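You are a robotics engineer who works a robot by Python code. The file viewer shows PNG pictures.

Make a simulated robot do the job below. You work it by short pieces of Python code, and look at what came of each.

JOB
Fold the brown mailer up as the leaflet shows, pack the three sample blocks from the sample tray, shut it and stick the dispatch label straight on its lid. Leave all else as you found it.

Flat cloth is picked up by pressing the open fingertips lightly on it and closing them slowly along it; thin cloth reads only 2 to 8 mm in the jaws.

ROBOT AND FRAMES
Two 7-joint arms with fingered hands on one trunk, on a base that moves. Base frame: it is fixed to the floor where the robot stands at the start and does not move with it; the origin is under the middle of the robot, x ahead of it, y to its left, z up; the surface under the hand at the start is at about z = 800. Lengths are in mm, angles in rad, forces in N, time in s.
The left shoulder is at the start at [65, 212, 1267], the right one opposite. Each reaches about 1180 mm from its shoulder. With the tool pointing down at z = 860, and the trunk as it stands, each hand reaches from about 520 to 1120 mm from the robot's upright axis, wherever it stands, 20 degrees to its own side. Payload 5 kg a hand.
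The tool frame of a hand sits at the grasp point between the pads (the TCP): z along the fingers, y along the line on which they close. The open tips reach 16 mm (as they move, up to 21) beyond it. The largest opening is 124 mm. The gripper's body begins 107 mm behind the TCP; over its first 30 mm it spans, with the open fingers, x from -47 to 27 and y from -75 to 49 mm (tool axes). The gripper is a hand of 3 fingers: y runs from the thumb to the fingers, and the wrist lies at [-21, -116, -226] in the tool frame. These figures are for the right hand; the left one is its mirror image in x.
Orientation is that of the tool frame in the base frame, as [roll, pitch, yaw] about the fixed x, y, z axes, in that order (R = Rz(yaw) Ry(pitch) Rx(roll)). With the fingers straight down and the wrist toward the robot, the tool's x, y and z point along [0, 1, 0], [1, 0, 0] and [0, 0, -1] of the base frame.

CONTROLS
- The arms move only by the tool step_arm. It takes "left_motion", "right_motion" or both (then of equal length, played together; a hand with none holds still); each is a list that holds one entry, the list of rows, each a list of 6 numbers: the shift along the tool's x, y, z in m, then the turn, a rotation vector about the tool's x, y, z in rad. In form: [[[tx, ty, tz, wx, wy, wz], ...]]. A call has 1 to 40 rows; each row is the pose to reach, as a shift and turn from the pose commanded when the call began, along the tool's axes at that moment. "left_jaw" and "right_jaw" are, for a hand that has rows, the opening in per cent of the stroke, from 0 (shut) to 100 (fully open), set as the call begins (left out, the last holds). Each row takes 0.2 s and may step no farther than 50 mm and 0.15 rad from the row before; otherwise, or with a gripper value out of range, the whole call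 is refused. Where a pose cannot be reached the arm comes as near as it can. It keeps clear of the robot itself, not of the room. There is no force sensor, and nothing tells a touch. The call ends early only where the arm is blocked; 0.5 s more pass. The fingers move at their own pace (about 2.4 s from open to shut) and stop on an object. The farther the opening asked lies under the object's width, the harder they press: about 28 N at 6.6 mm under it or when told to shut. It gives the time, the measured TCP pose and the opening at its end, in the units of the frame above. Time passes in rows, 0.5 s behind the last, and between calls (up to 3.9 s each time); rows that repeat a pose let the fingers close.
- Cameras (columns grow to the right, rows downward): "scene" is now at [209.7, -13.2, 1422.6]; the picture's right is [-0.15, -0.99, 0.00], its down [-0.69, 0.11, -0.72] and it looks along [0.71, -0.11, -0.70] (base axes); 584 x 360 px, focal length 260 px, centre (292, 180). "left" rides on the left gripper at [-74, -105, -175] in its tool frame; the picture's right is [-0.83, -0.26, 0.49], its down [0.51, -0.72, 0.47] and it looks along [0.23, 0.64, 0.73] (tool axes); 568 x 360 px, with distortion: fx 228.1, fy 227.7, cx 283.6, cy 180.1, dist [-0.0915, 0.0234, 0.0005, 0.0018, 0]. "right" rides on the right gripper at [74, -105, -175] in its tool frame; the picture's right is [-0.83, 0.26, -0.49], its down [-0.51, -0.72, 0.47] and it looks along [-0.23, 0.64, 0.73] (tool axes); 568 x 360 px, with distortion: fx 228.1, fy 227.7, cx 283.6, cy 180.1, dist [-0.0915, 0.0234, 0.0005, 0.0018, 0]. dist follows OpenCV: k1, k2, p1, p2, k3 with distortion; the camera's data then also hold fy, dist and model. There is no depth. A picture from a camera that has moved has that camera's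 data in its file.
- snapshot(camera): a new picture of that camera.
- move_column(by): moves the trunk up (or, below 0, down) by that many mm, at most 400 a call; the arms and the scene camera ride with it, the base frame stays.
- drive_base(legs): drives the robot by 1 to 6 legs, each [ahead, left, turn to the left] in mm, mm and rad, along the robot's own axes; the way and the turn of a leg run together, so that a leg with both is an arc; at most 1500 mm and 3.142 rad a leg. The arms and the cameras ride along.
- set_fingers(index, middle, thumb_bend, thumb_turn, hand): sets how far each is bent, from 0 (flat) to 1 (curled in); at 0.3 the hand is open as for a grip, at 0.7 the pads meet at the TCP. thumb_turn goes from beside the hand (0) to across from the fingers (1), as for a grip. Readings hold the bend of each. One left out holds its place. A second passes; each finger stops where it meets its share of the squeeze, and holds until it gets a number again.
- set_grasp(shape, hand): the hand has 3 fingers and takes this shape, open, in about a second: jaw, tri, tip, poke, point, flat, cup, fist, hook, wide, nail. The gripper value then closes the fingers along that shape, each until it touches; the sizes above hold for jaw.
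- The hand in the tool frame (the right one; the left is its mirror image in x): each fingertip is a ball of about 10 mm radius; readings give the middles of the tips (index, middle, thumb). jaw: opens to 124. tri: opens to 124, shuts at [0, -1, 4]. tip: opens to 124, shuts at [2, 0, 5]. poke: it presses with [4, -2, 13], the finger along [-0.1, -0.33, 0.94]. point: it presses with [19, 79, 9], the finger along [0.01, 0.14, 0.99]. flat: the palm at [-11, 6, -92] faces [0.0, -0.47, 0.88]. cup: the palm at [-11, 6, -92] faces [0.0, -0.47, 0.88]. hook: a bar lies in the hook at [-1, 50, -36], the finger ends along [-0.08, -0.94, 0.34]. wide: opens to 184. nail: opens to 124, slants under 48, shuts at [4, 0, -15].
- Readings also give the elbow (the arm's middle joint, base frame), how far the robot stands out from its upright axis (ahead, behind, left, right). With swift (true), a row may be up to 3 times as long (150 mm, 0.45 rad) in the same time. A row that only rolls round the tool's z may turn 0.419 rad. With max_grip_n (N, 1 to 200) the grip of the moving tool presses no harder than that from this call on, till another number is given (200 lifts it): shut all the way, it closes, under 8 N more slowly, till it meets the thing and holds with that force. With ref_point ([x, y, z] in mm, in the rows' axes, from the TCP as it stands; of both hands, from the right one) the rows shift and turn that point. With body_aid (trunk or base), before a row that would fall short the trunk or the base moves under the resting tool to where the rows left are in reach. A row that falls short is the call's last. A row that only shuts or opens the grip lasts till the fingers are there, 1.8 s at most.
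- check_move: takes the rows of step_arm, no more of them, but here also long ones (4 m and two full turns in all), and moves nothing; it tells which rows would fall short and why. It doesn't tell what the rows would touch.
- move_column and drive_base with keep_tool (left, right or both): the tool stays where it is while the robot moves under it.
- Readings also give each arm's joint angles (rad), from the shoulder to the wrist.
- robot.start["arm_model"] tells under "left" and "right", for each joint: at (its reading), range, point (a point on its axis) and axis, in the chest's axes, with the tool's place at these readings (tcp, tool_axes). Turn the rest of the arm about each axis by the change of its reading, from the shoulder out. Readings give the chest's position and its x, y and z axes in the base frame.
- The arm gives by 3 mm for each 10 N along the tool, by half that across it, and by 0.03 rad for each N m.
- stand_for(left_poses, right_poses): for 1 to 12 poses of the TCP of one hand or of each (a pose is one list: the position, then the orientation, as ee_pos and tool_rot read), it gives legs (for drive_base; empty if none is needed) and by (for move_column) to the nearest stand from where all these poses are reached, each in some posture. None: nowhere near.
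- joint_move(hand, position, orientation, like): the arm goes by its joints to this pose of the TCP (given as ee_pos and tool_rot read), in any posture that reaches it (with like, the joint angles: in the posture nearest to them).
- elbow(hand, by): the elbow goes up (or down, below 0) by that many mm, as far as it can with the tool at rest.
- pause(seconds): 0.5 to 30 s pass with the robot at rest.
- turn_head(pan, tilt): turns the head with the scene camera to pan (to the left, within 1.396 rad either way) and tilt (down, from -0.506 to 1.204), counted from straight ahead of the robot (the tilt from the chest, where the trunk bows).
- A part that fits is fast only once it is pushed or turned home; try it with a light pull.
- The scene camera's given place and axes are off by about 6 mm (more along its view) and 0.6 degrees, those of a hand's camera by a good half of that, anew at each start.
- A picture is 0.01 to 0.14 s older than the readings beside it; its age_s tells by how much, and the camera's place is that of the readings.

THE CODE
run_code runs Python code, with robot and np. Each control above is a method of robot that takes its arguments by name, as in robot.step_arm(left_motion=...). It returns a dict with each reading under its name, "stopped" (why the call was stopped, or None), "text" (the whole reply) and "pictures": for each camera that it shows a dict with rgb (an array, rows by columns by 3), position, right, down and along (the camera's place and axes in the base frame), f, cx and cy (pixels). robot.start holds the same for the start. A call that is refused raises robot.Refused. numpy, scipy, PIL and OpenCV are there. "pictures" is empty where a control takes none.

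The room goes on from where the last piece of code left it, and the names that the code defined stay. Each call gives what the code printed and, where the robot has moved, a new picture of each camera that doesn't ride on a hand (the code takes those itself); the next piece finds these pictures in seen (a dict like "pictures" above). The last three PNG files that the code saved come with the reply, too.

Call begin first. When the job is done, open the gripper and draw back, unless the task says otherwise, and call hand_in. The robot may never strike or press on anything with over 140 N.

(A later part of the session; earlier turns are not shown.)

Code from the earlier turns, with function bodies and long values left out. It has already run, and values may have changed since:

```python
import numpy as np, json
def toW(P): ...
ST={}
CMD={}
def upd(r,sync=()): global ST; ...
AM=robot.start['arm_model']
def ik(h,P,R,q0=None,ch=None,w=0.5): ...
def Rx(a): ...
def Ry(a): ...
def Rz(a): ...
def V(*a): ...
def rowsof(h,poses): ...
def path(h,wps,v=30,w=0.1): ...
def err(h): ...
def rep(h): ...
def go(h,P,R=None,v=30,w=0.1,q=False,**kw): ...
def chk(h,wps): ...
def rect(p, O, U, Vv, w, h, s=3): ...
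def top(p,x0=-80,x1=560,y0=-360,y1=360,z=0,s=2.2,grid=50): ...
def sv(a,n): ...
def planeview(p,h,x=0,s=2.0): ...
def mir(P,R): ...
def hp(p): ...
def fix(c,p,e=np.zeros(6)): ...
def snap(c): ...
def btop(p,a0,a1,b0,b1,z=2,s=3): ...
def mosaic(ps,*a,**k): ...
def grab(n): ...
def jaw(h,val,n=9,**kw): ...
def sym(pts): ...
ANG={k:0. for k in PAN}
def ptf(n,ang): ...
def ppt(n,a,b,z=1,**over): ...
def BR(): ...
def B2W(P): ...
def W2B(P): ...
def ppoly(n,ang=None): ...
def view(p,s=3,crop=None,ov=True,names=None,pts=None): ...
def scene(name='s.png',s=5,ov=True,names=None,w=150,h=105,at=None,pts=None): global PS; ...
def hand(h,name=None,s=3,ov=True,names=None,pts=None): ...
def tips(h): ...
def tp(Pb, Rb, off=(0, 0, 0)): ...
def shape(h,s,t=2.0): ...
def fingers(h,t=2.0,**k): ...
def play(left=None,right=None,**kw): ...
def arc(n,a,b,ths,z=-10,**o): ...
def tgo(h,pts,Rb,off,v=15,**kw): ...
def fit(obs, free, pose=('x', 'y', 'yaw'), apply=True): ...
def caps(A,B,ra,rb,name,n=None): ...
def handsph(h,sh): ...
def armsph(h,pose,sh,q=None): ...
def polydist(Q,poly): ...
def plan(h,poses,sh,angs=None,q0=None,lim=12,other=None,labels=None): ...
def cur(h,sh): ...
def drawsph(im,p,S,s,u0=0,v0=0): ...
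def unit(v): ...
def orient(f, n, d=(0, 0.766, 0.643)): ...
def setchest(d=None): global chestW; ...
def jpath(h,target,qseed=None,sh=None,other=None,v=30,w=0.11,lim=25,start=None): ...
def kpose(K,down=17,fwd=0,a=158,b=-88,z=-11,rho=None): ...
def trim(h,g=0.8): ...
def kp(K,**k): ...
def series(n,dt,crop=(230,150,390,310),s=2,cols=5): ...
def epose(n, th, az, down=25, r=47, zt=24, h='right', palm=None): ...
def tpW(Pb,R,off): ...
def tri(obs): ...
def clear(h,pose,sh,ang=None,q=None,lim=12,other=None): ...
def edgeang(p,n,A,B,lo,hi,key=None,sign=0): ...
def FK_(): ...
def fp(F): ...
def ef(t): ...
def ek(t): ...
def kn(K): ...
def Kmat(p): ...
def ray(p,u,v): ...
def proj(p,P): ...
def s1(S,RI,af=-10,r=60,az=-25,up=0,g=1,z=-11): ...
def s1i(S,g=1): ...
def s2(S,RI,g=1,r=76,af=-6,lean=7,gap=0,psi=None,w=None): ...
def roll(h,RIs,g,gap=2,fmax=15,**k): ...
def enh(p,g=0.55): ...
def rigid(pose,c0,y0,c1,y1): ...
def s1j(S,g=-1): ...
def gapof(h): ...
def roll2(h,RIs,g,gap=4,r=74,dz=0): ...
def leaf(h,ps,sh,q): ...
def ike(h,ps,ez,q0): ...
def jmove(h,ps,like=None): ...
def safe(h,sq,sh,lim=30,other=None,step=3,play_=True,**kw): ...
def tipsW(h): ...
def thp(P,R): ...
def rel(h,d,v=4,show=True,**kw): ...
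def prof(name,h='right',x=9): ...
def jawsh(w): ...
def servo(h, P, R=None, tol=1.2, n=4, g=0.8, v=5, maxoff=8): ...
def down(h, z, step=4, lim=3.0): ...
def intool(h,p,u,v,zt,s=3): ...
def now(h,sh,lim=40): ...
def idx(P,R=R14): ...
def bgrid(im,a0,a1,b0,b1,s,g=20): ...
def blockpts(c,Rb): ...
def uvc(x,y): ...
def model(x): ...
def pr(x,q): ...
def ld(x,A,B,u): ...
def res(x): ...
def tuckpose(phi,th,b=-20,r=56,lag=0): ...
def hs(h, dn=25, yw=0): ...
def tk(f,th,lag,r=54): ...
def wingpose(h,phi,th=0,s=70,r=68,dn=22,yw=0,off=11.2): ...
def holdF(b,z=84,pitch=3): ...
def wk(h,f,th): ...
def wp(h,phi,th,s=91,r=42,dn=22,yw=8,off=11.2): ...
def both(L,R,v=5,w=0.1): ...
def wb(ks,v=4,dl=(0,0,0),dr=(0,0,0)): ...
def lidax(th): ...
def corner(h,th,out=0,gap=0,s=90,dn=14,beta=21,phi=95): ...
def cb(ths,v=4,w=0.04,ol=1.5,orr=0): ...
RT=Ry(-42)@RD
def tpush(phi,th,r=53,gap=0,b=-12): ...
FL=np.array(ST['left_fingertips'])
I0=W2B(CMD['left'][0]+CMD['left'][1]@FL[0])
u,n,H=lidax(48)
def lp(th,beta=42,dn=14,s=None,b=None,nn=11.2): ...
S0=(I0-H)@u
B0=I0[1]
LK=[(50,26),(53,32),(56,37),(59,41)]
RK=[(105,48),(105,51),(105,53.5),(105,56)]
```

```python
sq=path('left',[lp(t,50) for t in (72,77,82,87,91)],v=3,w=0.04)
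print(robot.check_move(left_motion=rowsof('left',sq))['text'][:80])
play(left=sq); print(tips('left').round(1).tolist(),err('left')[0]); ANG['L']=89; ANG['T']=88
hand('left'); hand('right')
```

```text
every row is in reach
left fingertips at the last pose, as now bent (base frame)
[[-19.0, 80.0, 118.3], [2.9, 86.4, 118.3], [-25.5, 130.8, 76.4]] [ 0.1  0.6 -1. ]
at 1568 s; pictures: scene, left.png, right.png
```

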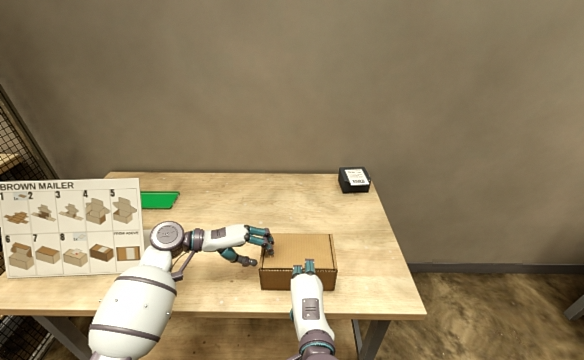

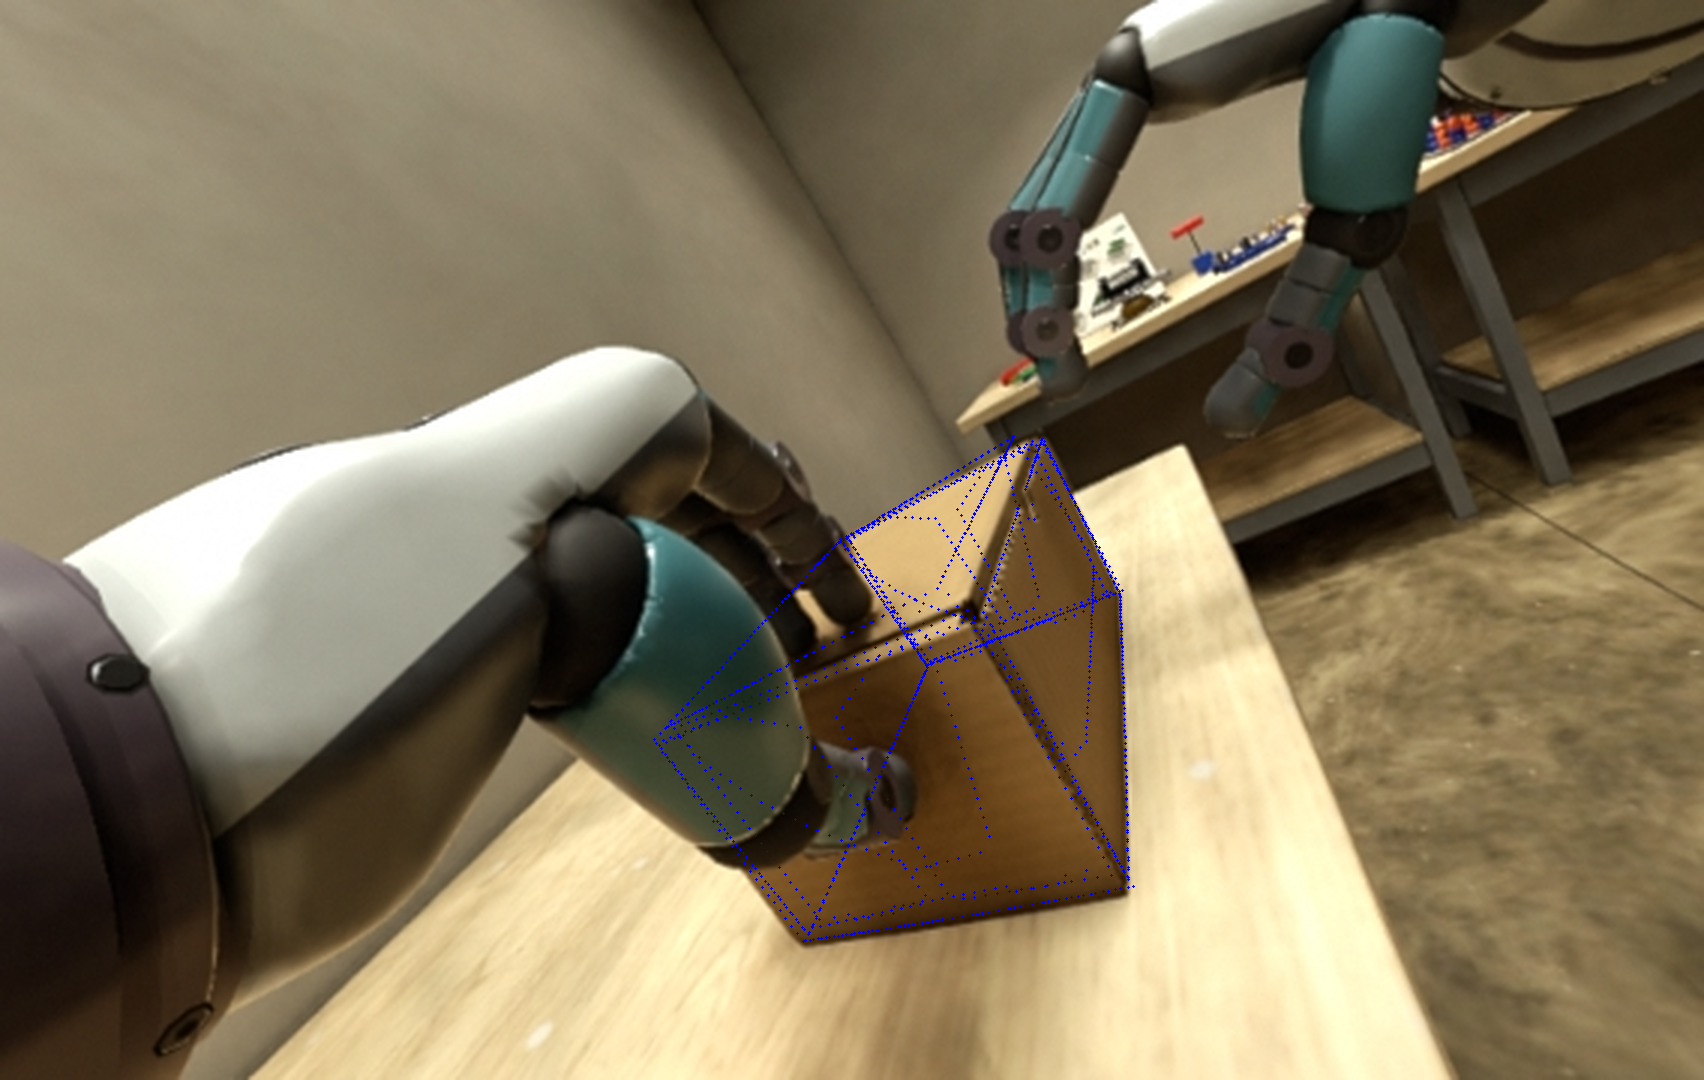

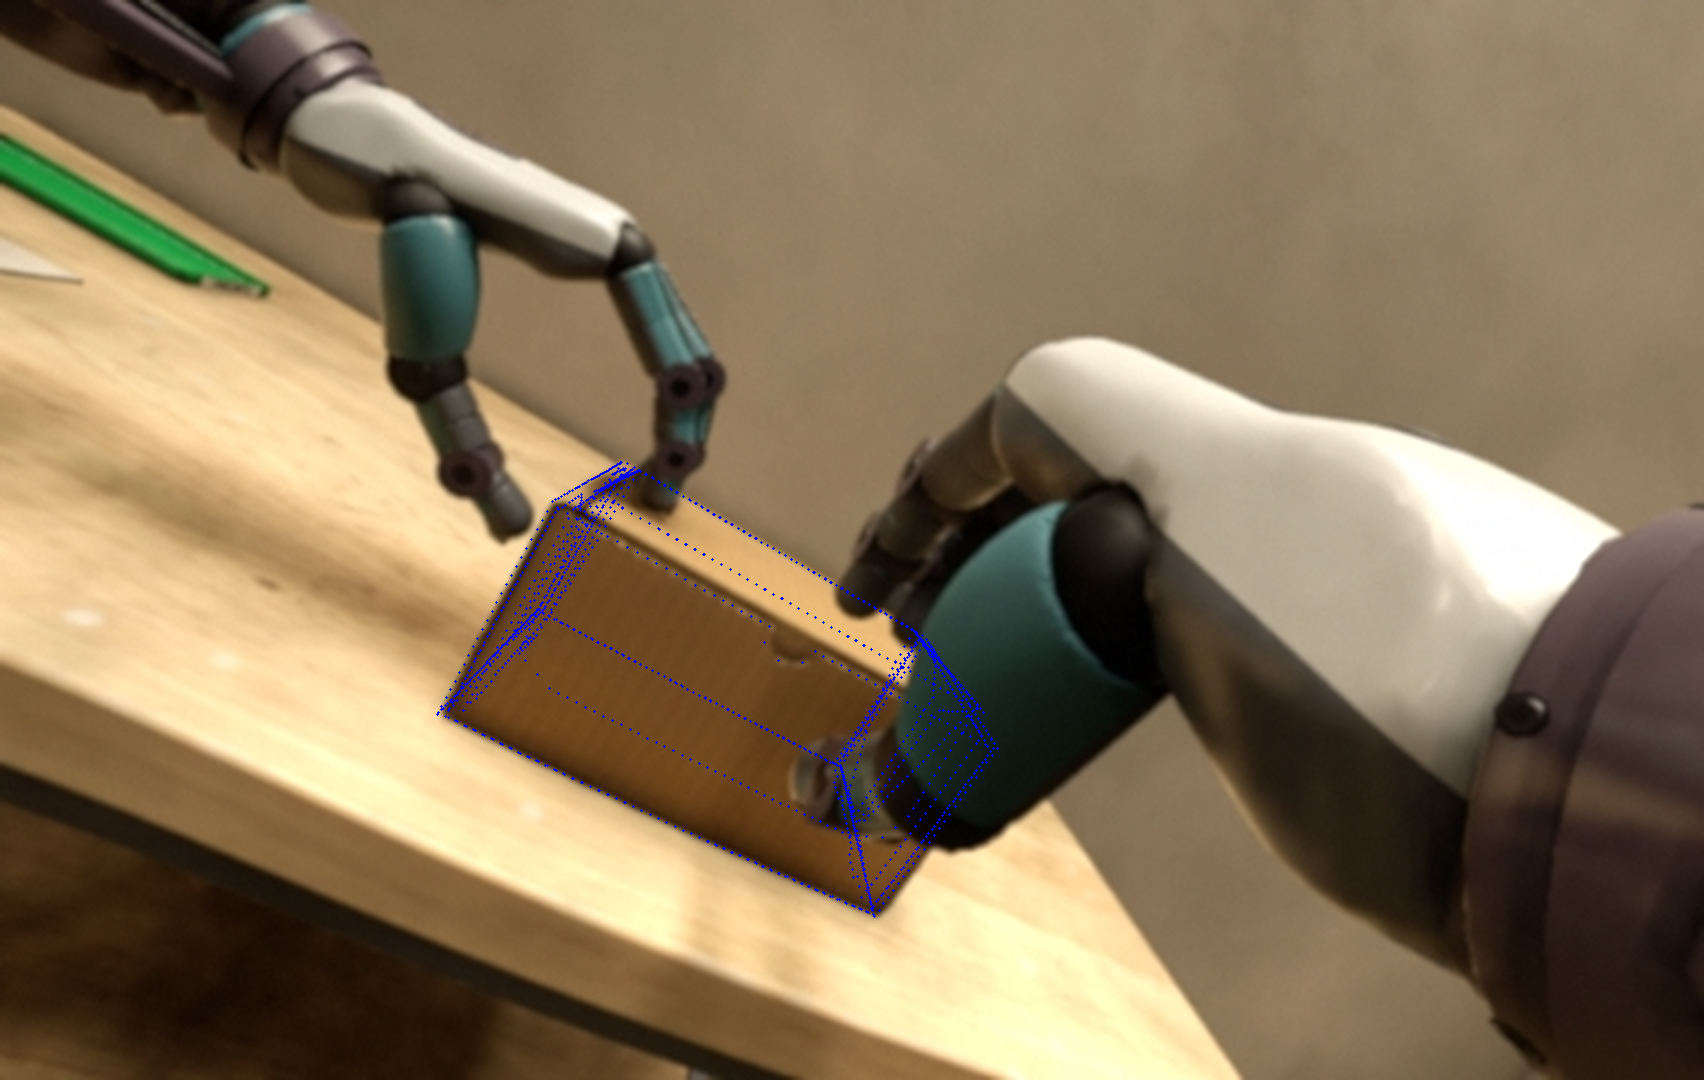

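```python
rel('left',(0,0,-2),1); rel('left',(0,0,-2),1); ANG['L']=92.5
p=snap('left'); a=view(p,8,(255,135,385,245),False)
upd(robot.pause(seconds=20)); print(tips('left').round(1).tolist())
rel('left',(0,0,12),2); upd(robot.pause(seconds=3))
p=snap('left'); b=view(p,8,(255,135,385,245),False)
sv(a,'l1.png'); sv(b,'l2.png'); hand('right',ov=False)
```

```text
left [[104.5, -46.5, 117.5], [128.0, -39.9, 115.8], [98.1, 4.3, 75.5]] err [-1.4 -0.9  0.1]
left [[105.3, -45.1, 115.2], [127.7, -39.6, 113.6], [98.8, 5.7, 73.2]] err [-0.7  0.5 -0.2]
[[-21.4, 79.9, 113.7], [1.2, 86.3, 112.4], [-27.3, 131.0, 72.0]]
left [[104.5, -46.0, 123.7], [127.1, -39.6, 122.4], [98.5, 5.2, 82.0]] err [-1.1 -0.3 -3.5]
at 1594 s; pictures: scene, l1.png, l2.png, right.png
```

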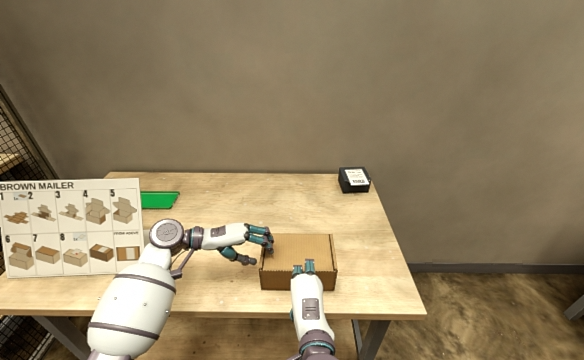

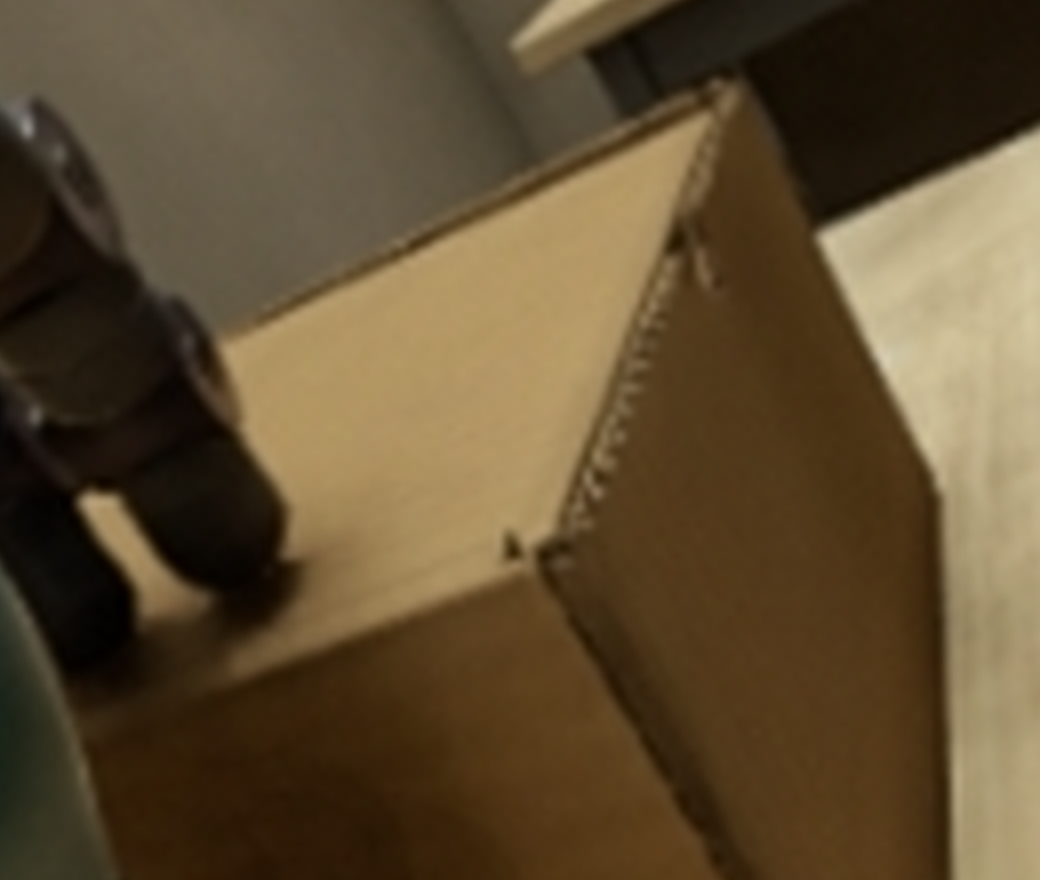

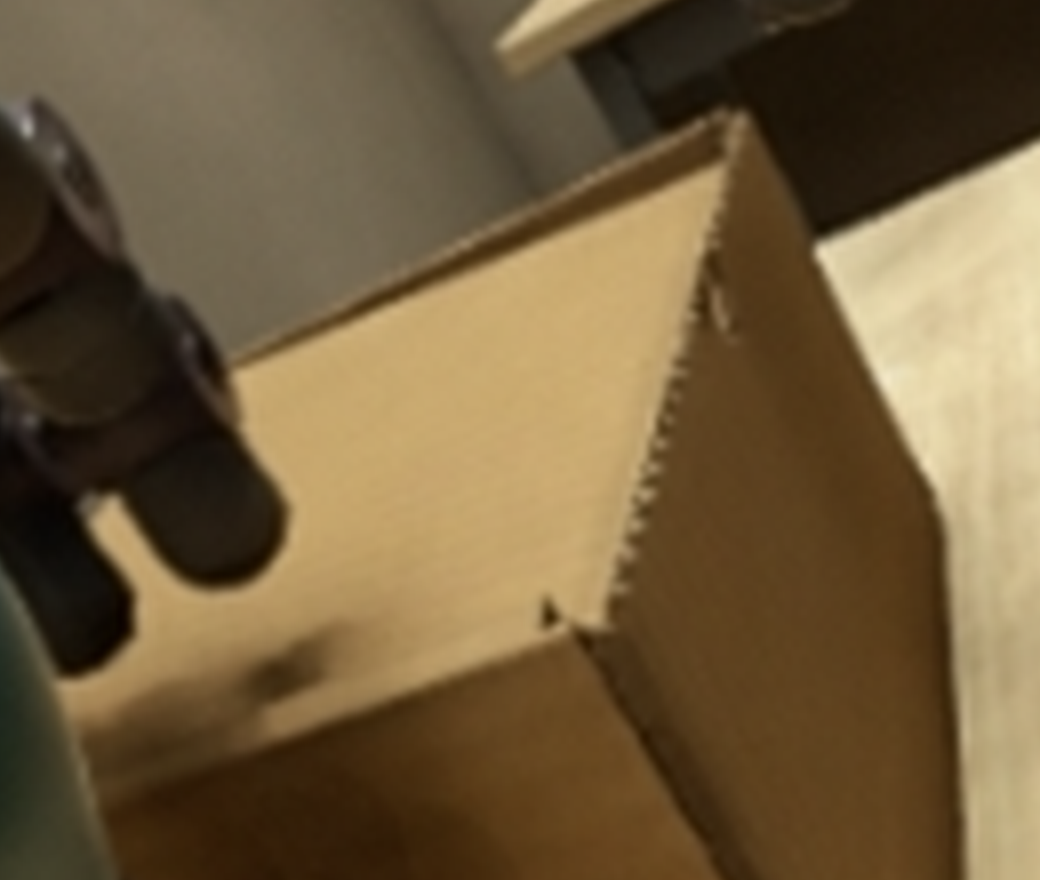

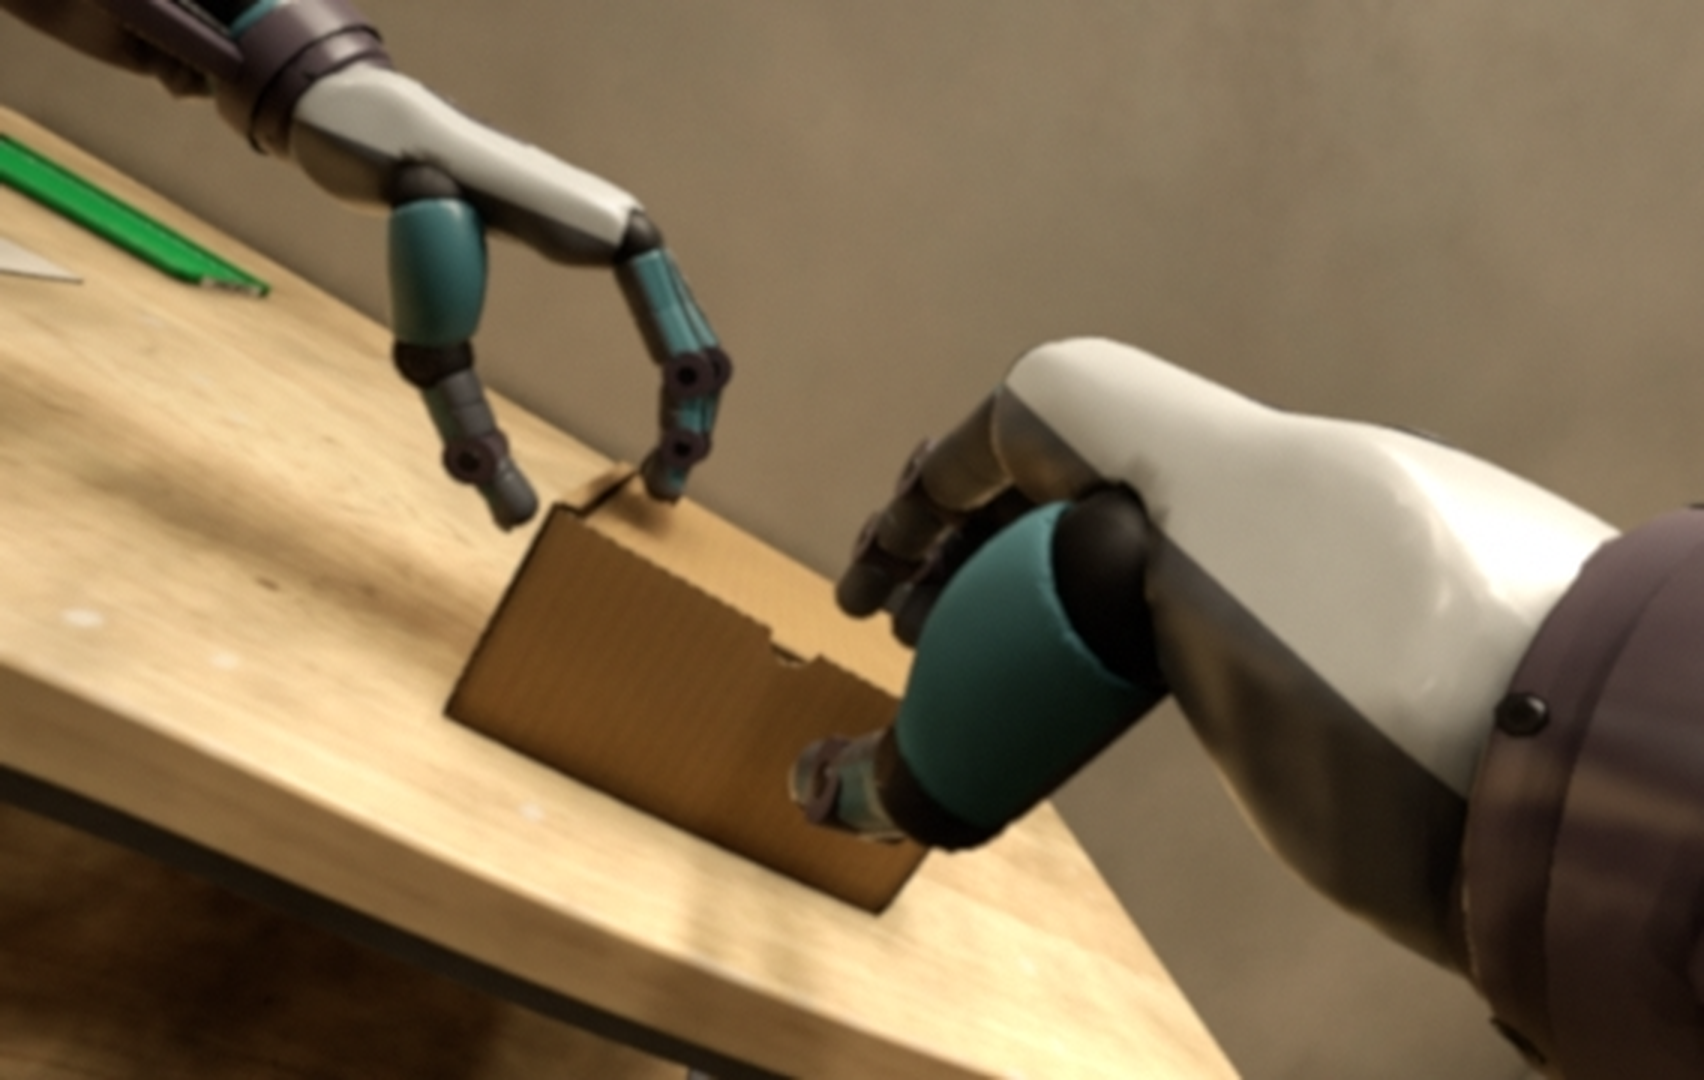

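```python
rel('left',(0,25,50),10,show=False)
upd(robot.pause(seconds=10))
ANG['L']=94; ANG['T']=88
names=['L','F','K','Rl','Rr']
hand('left',names=names); hand('right',names=names); scene('s.png',10,names=names,w=60,h=45,at=[0,0,70])
```

```text
at 1606 s; pictures: scene, left.png, right.png, s.png
```

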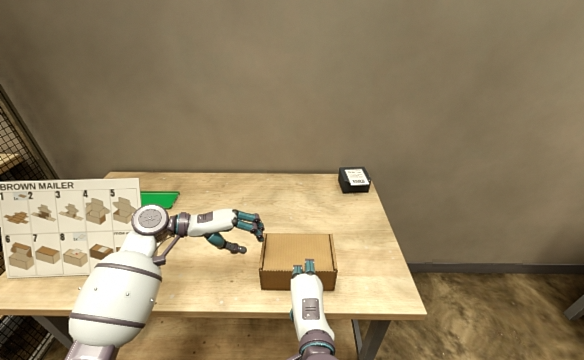

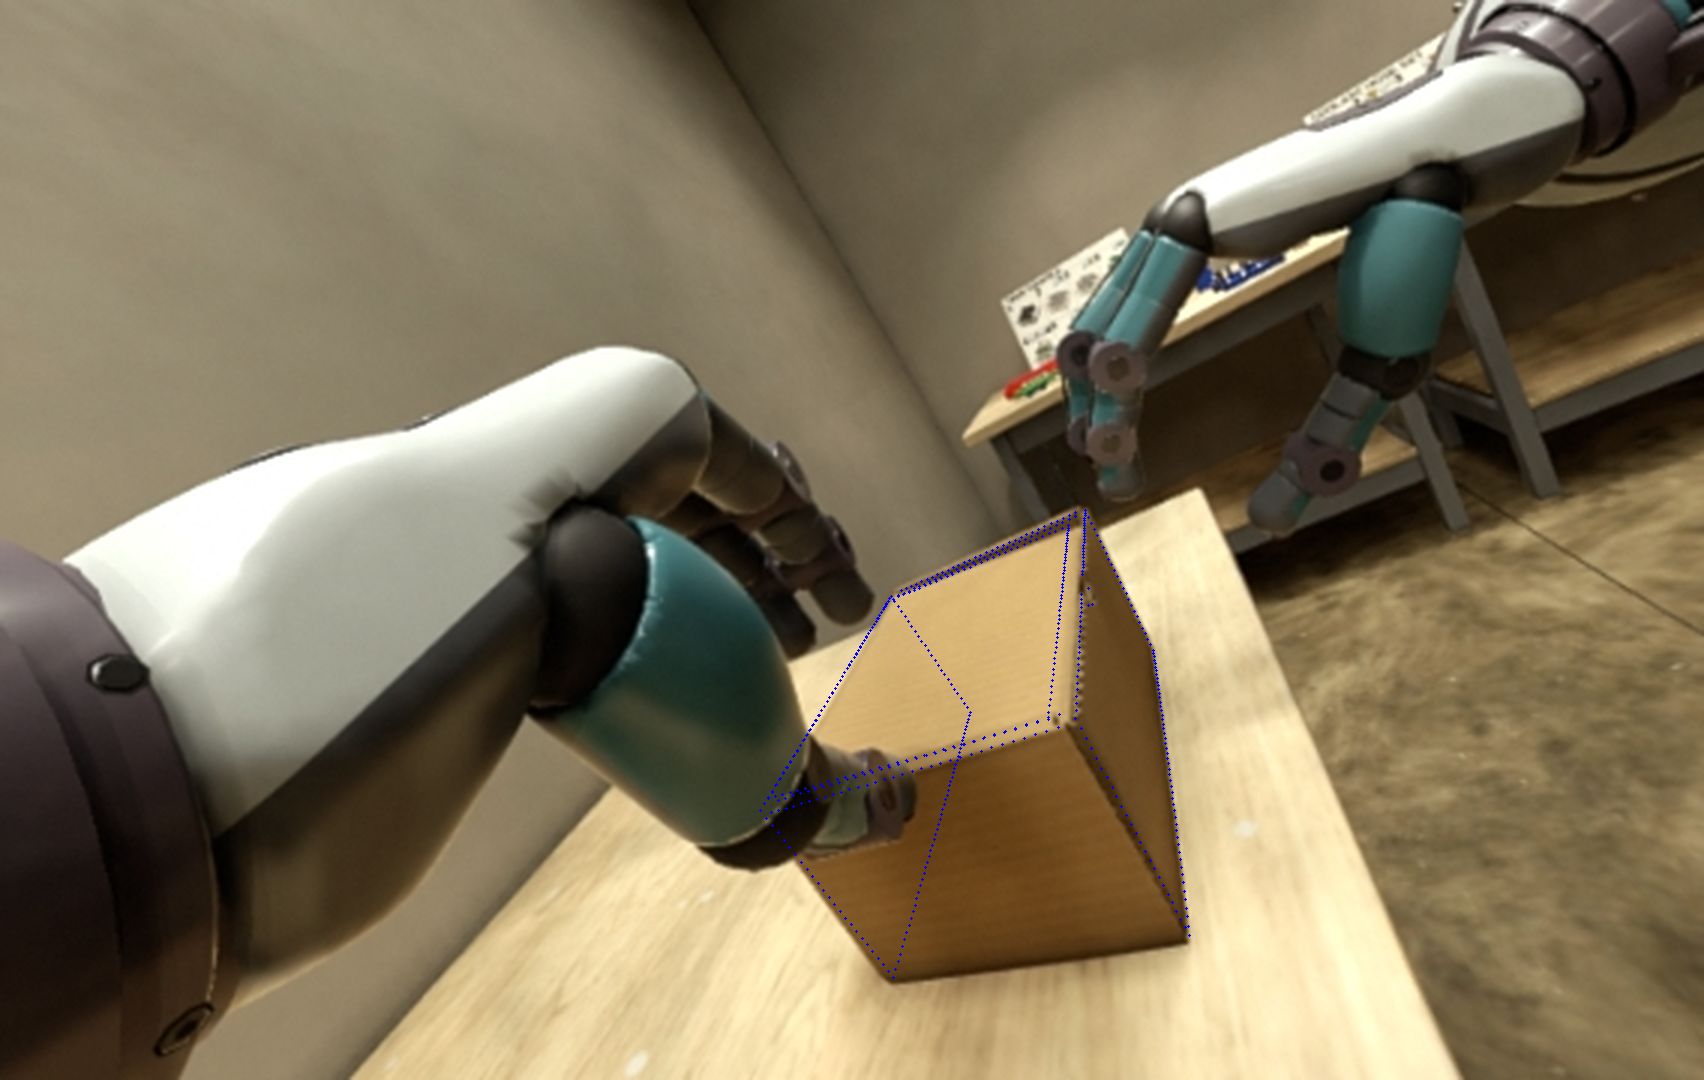

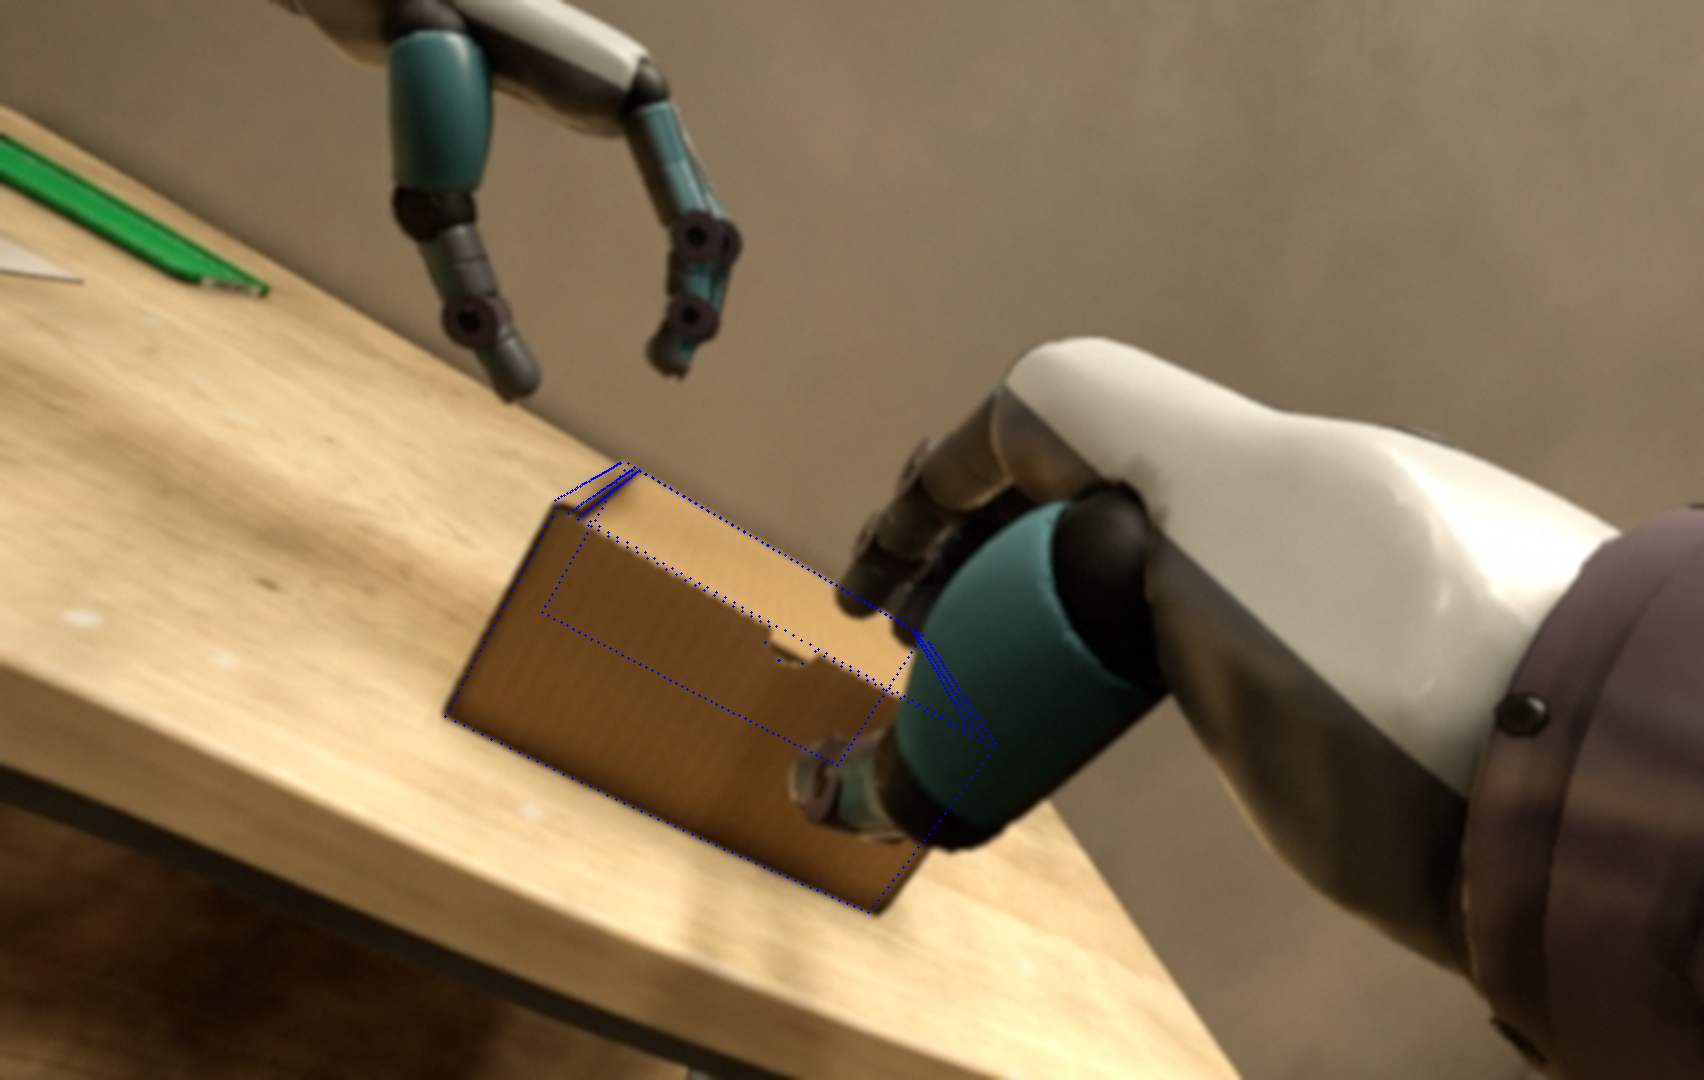

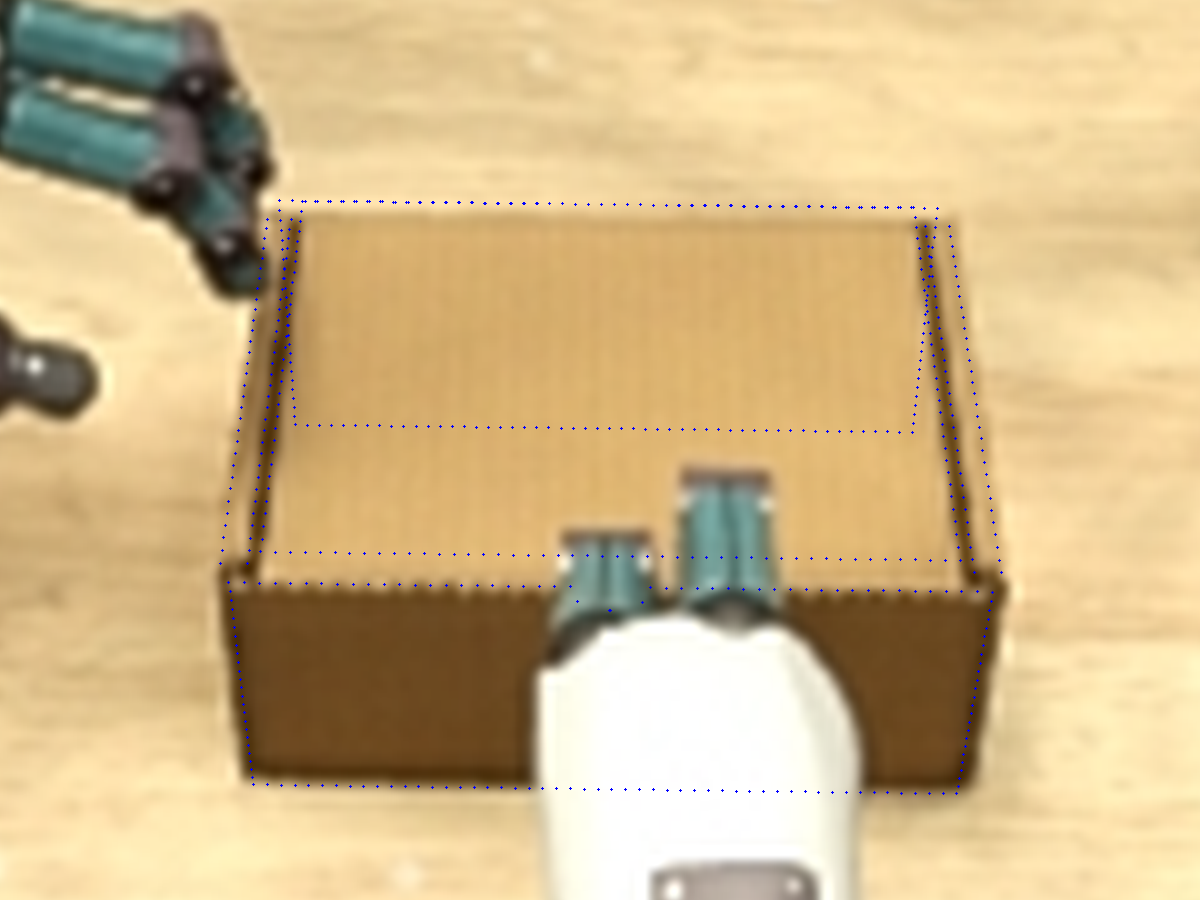

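```python
ANG['K']=89.5; ANG['L']=92.5
def RB(dip=0,yaw=0,roll=0): return Rz(yaw)@Ry(dip)@Rx(roll)@np.array([[0,0,1],[-1,0,0],[0,-1,0]],float)
print(np.linalg.det(RB()))
poses=[(V(380,-390,110),RB(8)),(V(500,-390,72),RB(5)),(V(300,-300,200),RB(10)),(V(81,-144,180),RB(15)),(V(81,-144,128),RB(15))]
rng=np.random.default_rng(0); seen_q=[]
lo,hi=np.array(AM['right']['range']).T
for k in range(40):
    q0=np.r_[1.2,0.5,-0.8,1.2,rng.uniform(-2.8,2.8),rng.uniform(-1.2,1.2),rng.uniform(-3,3)]
    q,e=ik('right',*poses[1],q0=q0)
    if e<1 and not any(np.abs(q[4:]-s[4:]).max()<1.0 for s in seen_q):
        seen_q.append(q); print('---',q.round(1)); plan('right',poses,jawsh(20),q0=q,lim=12)
```

```text
1.0
--- [ 1.2  0.4 -0.9  0.9  0.5 -0.7 -2.6]
0 e0 [ 1.   0.6 -0.9  1.4  0.4 -1.  -2.4] el [-217. -579.  259.] 
1 e0 [ 1.2  0.4 -0.9  0.9  0.5 -0.7 -2.6] el [-138. -477.  282.] disp/idx3:9 disp/mid3:9
2 e0 [ 1.1  0.6 -0.9  1.8  0.4 -1.3 -2.3] el [-213. -582.  265.] 
3 e0 [ 0.9  0.5 -1.   2.2  0.2 -1.7 -2. ] el [-238. -516.  194.] 
4 e0 [ 0.9  0.5 -1.1  2.1  0.2 -1.6 -2. ] el [-259. -522.  182.] F/idx2:-10 L/mid3:-10 T/mid3:-10 F/mid2:-8 L/idx3:-8 T/idx2:-8
--- [ 1.4  0.5 -1.5  0.9 -2.4  0.5  0.9]
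0 e0 [ 1.4  0.7 -1.5  1.4 -2.6  0.8  1.1] el [-172. -620.  374.] 
1 e0 [ 1.4  0.5 -1.5  0.9 -2.4  0.5  0.8] el [-109. -506.  356.] disp/idx3:9 disp/mid3:9
2 e0 [ 1.5  0.8 -1.4  1.8 -2.6  1.1  1.2] el [-168. -630.  403.] 
3 e0 [ 1.4  0.6 -1.5  2.2 -2.7  1.6  1.5] el [-144. -564.  347.] 
4 e0 [ 1.3  0.6 -1.6  2.1 -2.8  1.5  1.6] el [-155. -562.  324.] F/idx2:-10 L/mid3:-10 T/mid3:-10 F/mid2:-8 L/idx3:-8 T/idx2:-8
--- [ 1.1 -0.   0.2  0.9 -0.  -0.8  3. ]
0 e0 [ 0.8 -0.1  0.2  1.4 -0.  -1.1  3. ] el [-249. -299.  139.] 
1 e0 [ 1.1 -0.   0.2  0.9 -0.  -0.8  3. ] el [-155. -321.  220.] disp/idx3:9 disp/mid3:9
2 e0 [ 0.7 -0.2  0.1  1.8 -0.2 -1.4  3. ] el [-281. -213.  134.] 
3 e29 [ 0.3 -0.4 -0.2  2.2 -0.4 -1.6  3. ] el [-474. -146.   95.] 
4 e28 [ 0.2 -0.4 -0.2  2.1 -0.3 -1.5  3. ] el [-504. -147.   93.] F/idx2:-10 L/mid3:-10 T/mid3:-10 F/mid2:-8 L/idx3:-8 T/idx2:-8
--- [ 1.2 -0.2  0.8  0.9  2.8  0.7 -0.5]
0 e10 [ 0.9 -0.4  0.6  1.4  2.8  1.1 -0.5] el [-216. -170.  197.] 
1 e0 [ 1.2 -0.2  0.8  0.9  2.8  0.7 -0.5] el [-134. -236.  260.] disp/idx3:9 disp/mid3:9
2 e4 [ 0.8 -0.4  0.2  1.8  2.8  1.4 -0.3] el [-279. -159.  155.] 
3 e0 [ 0.3 -0.4 -0.3  2.2  2.7  1.6  0. ] el [-469. -144.   96.] 
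4 e0 [ 0.2 -0.3 -0.3  2.1  2.7  1.5  0. ] el [-496. -158.   89.] F/idx2:-10 L/mid3:-10 T/mid3:-10 F/mid2:-8 L/idx3:-8 T/idx2:-8
at 1606 s; pictures: none, as the robot has not moved
```

```python
ok=safe('right',path('right',[(V(20,-150,200),RT),(V(110,-330,290),RT)],v=20),jawsh(45),lim=15,other=cur('left',jawsh(45)))
T2=(V(330,-390,230),RB(12))
sq=jpath('right',T2,qseed=[1.1,0.6,-0.9,1.5,0.4,-1.1,-2.4],sh=jawsh(45),other=cur('left',jawsh(45)),lim=60); print(np.round([s[0] for s in sq[::3]]).tolist())
print(robot.check_move(right_motion=rowsof('right',sq[:40]))['text'][:300])
```

```text
15 / 17 [ 102. -315.  282.] e9 
  16 / 17 [ 110. -330.  290.] e11 
right hand would fall short: row 15, 16, 17 (row 15: joint 5 at its end (1 is at the shoulder); short by 8.0 mm and 0.017 rad; another posture of the arm reaches the last pose; with body_aid the robot looks for a place from which the rows are in reach)
right fingertips at the last pose, as now bent (base frame): [[720.0, 134.0, 1106.0], [696.0, 129.0, 1106.0], [702.0, 180.0, 1063.0]]
NOT PLAYED
  0 / 39 [   6. -126.  145.] F/idx3:55 F/mid3:55 F/th3:59
  2 / 39 [  37. -111.  183.] F/th3:49 L/th3:56 T/th3:56
  14 / 39 [113. -42. 287.] OTHER:mid1/idx3:39
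  16 / 39 [124. -40. 283.] OTHER:mid1/idx3:28
  18 / 39 [137. -42. 274.] OTHER:mid1/idx2:16 F/cam:53
  20 / 39 [154. -51. 263.] OTHER:mid1/idx2:5 F/cam:51 Ir/cam:52 Rr/cam:52 Sr/cam:52 eFr/cam:53 L/cam:56 T/cam:56 Wr/cam:58
  22 / 39 [174. -65. 250.] OTHER:mid1/mid2:9
  24 / 39 [196. -87. 236.] OTHER:mid2/mid1:19
  28 / 39 [ 244. -150.  215.] K/idx1:59 L/idx1:59
  30 / 39 [ 269. -192.  209.] K/idx1:55 L/idx1:55 K/mid2:57 L/mid2:57 Wr/idx1:58 Ir/idx1:60 Rr/idx1:60
jpath 39 rows [ 0.7  0.6 -1.2  2.3  2.4  1.4 -1.8] -> [ 1.1  0.7 -0.8  1.7  0.6 -1.3 -2.4]
[[6.0, -126.0, 145.0], [49.0, -104.0, 200.0], [76.0, -81.0, 246.0], [91.0, -62.0, 274.0], [104.0, -48.0, 286.0], [118.0, -40.0, 286.0], [137.0, -42.0, 274.0], [163.0, -57.0, 256.0], [196.0, -87.0, 236.0], [232.0, -132.0, 219.0], [269.0, -192.0, 209.0], [301.0, -266.0, 209.0], [324.0, -349.0, 220.0]]
every row is in reach
right fingertips at the last pose, as now bent (base frame): [[682.0, -68.0, 996.0], [706.0, -64.0, 996.0], [692.0, -79.0, 1060.0]]
at 1606 s; pictures: scene
```

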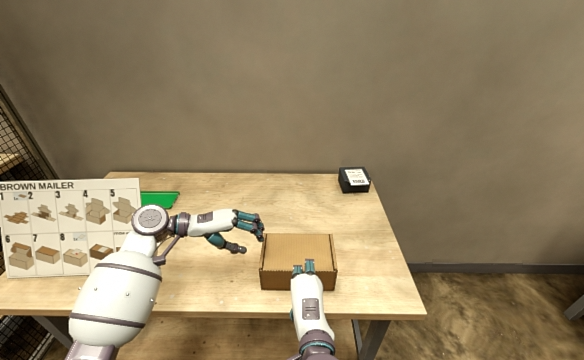

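```python
ok=safe('left',path('left',[(V(70,110,230),hs('left',30,10))],v=20,w=0.1),jawsh(45),lim=20,other=cur('right',jawsh(45)))
ok=safe('right',path('right',[(V(15,-150,190),RT),(V(50,-240,240),RT)],v=20),jawsh(45),lim=15,other=cur('left',jawsh(45)))
sq=jpath('right',T2,qseed=[1.1,0.6,-0.9,1.5,0.4,-1.1,-2.4],sh=jawsh(45),other=cur('left',jawsh(45)),lim=60); print(np.round([s[0] for s in sq[::3]]).tolist())
print(robot.check_move(right_motion=rowsof('right',sq[:40]))['text'][:300])
```

```text
left P [ 68.5 111.  227.4] err [-1.5  1.  -2.6] [-0.1  0.1  0.4] w 44.1 q [0.325, 0.412, 0.188, 2.086, 1.105, -1.166, 0.679]
elbow [-467.  297.  105.]
right P [  48.5 -240.7  238.9] err [-1.5 -0.7 -1.1] [ 0.1  0.1 -0.1] w 43.0 q [0.794, 0.883, -1.03, 2.421, 2.726, 1.346, -1.827]
elbow [-336. -675.  263.]
jpath 38 rows [ 0.8  0.9 -1.   2.4  2.7  1.3 -1.8] -> [ 1.1  0.7 -0.8  1.7  0.6 -1.3 -2.4]
[[66.0, -232.0, 259.0], [102.0, -208.0, 314.0], [123.0, -181.0, 359.0], [133.0, -153.0, 386.0], [140.0, -133.0, 392.0], [149.0, -118.0, 384.0], [164.0, -112.0, 363.0], [186.0, -118.0, 335.0], [214.0, -138.0, 303.0], [246.0, -175.0, 272.0], [278.0, -226.0, 248.0], [306.0, -291.0, 232.0], [326.0, -364.0, 228.0]]
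every row is in reach
right fingertips at the last pose, as now bent (base frame): [[682.0, -68.0, 996.0], [706.0, -64.0, 996.0], [692.0, -79.0, 1060.0]]
at 1612 s; pictures: scene
```

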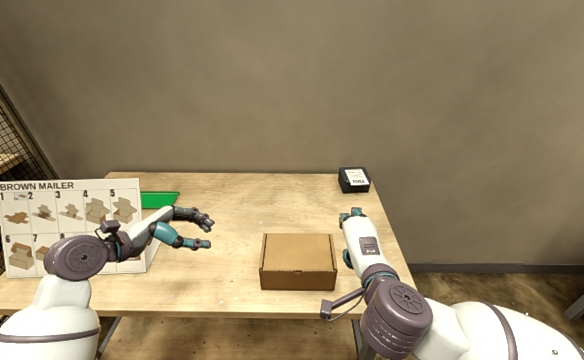

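```python
play(right=sq); rep('right'); print(toW(ST['right_elbow']).round())
LP1=snap('right')
ok=safe('right',path('right',[(V(430,-380,200),RB(20))],v=20),jawsh(45),lim=25)
LP2=snap('right'); LS=snap('scene')
sv(view(LP1,3,None,False),'r1.png'); sv(view(LP2,3,None,False),'r2.png')
```

```text
right P [ 329.6 -393.5  229.5] err [-0.4 -3.5 -0.5] [ 0.1 -0.1  0.2] w 43.0 q [1.41, 0.859, -1.271, 1.684, 0.73, -1.082, -2.206]
[-199. -665.  401.]
right P [ 428.6 -379.4  197. ] err [-1.4  0.6 -3. ] [ 0.1 -0.3  0.2] w 43.0 q [1.484, 0.63, -1.276, 1.255, 0.916, -1.077, -2.456]
elbow [-130. -577.  400.]
at 1622 s; pictures: scene, r1.png, r2.png
```

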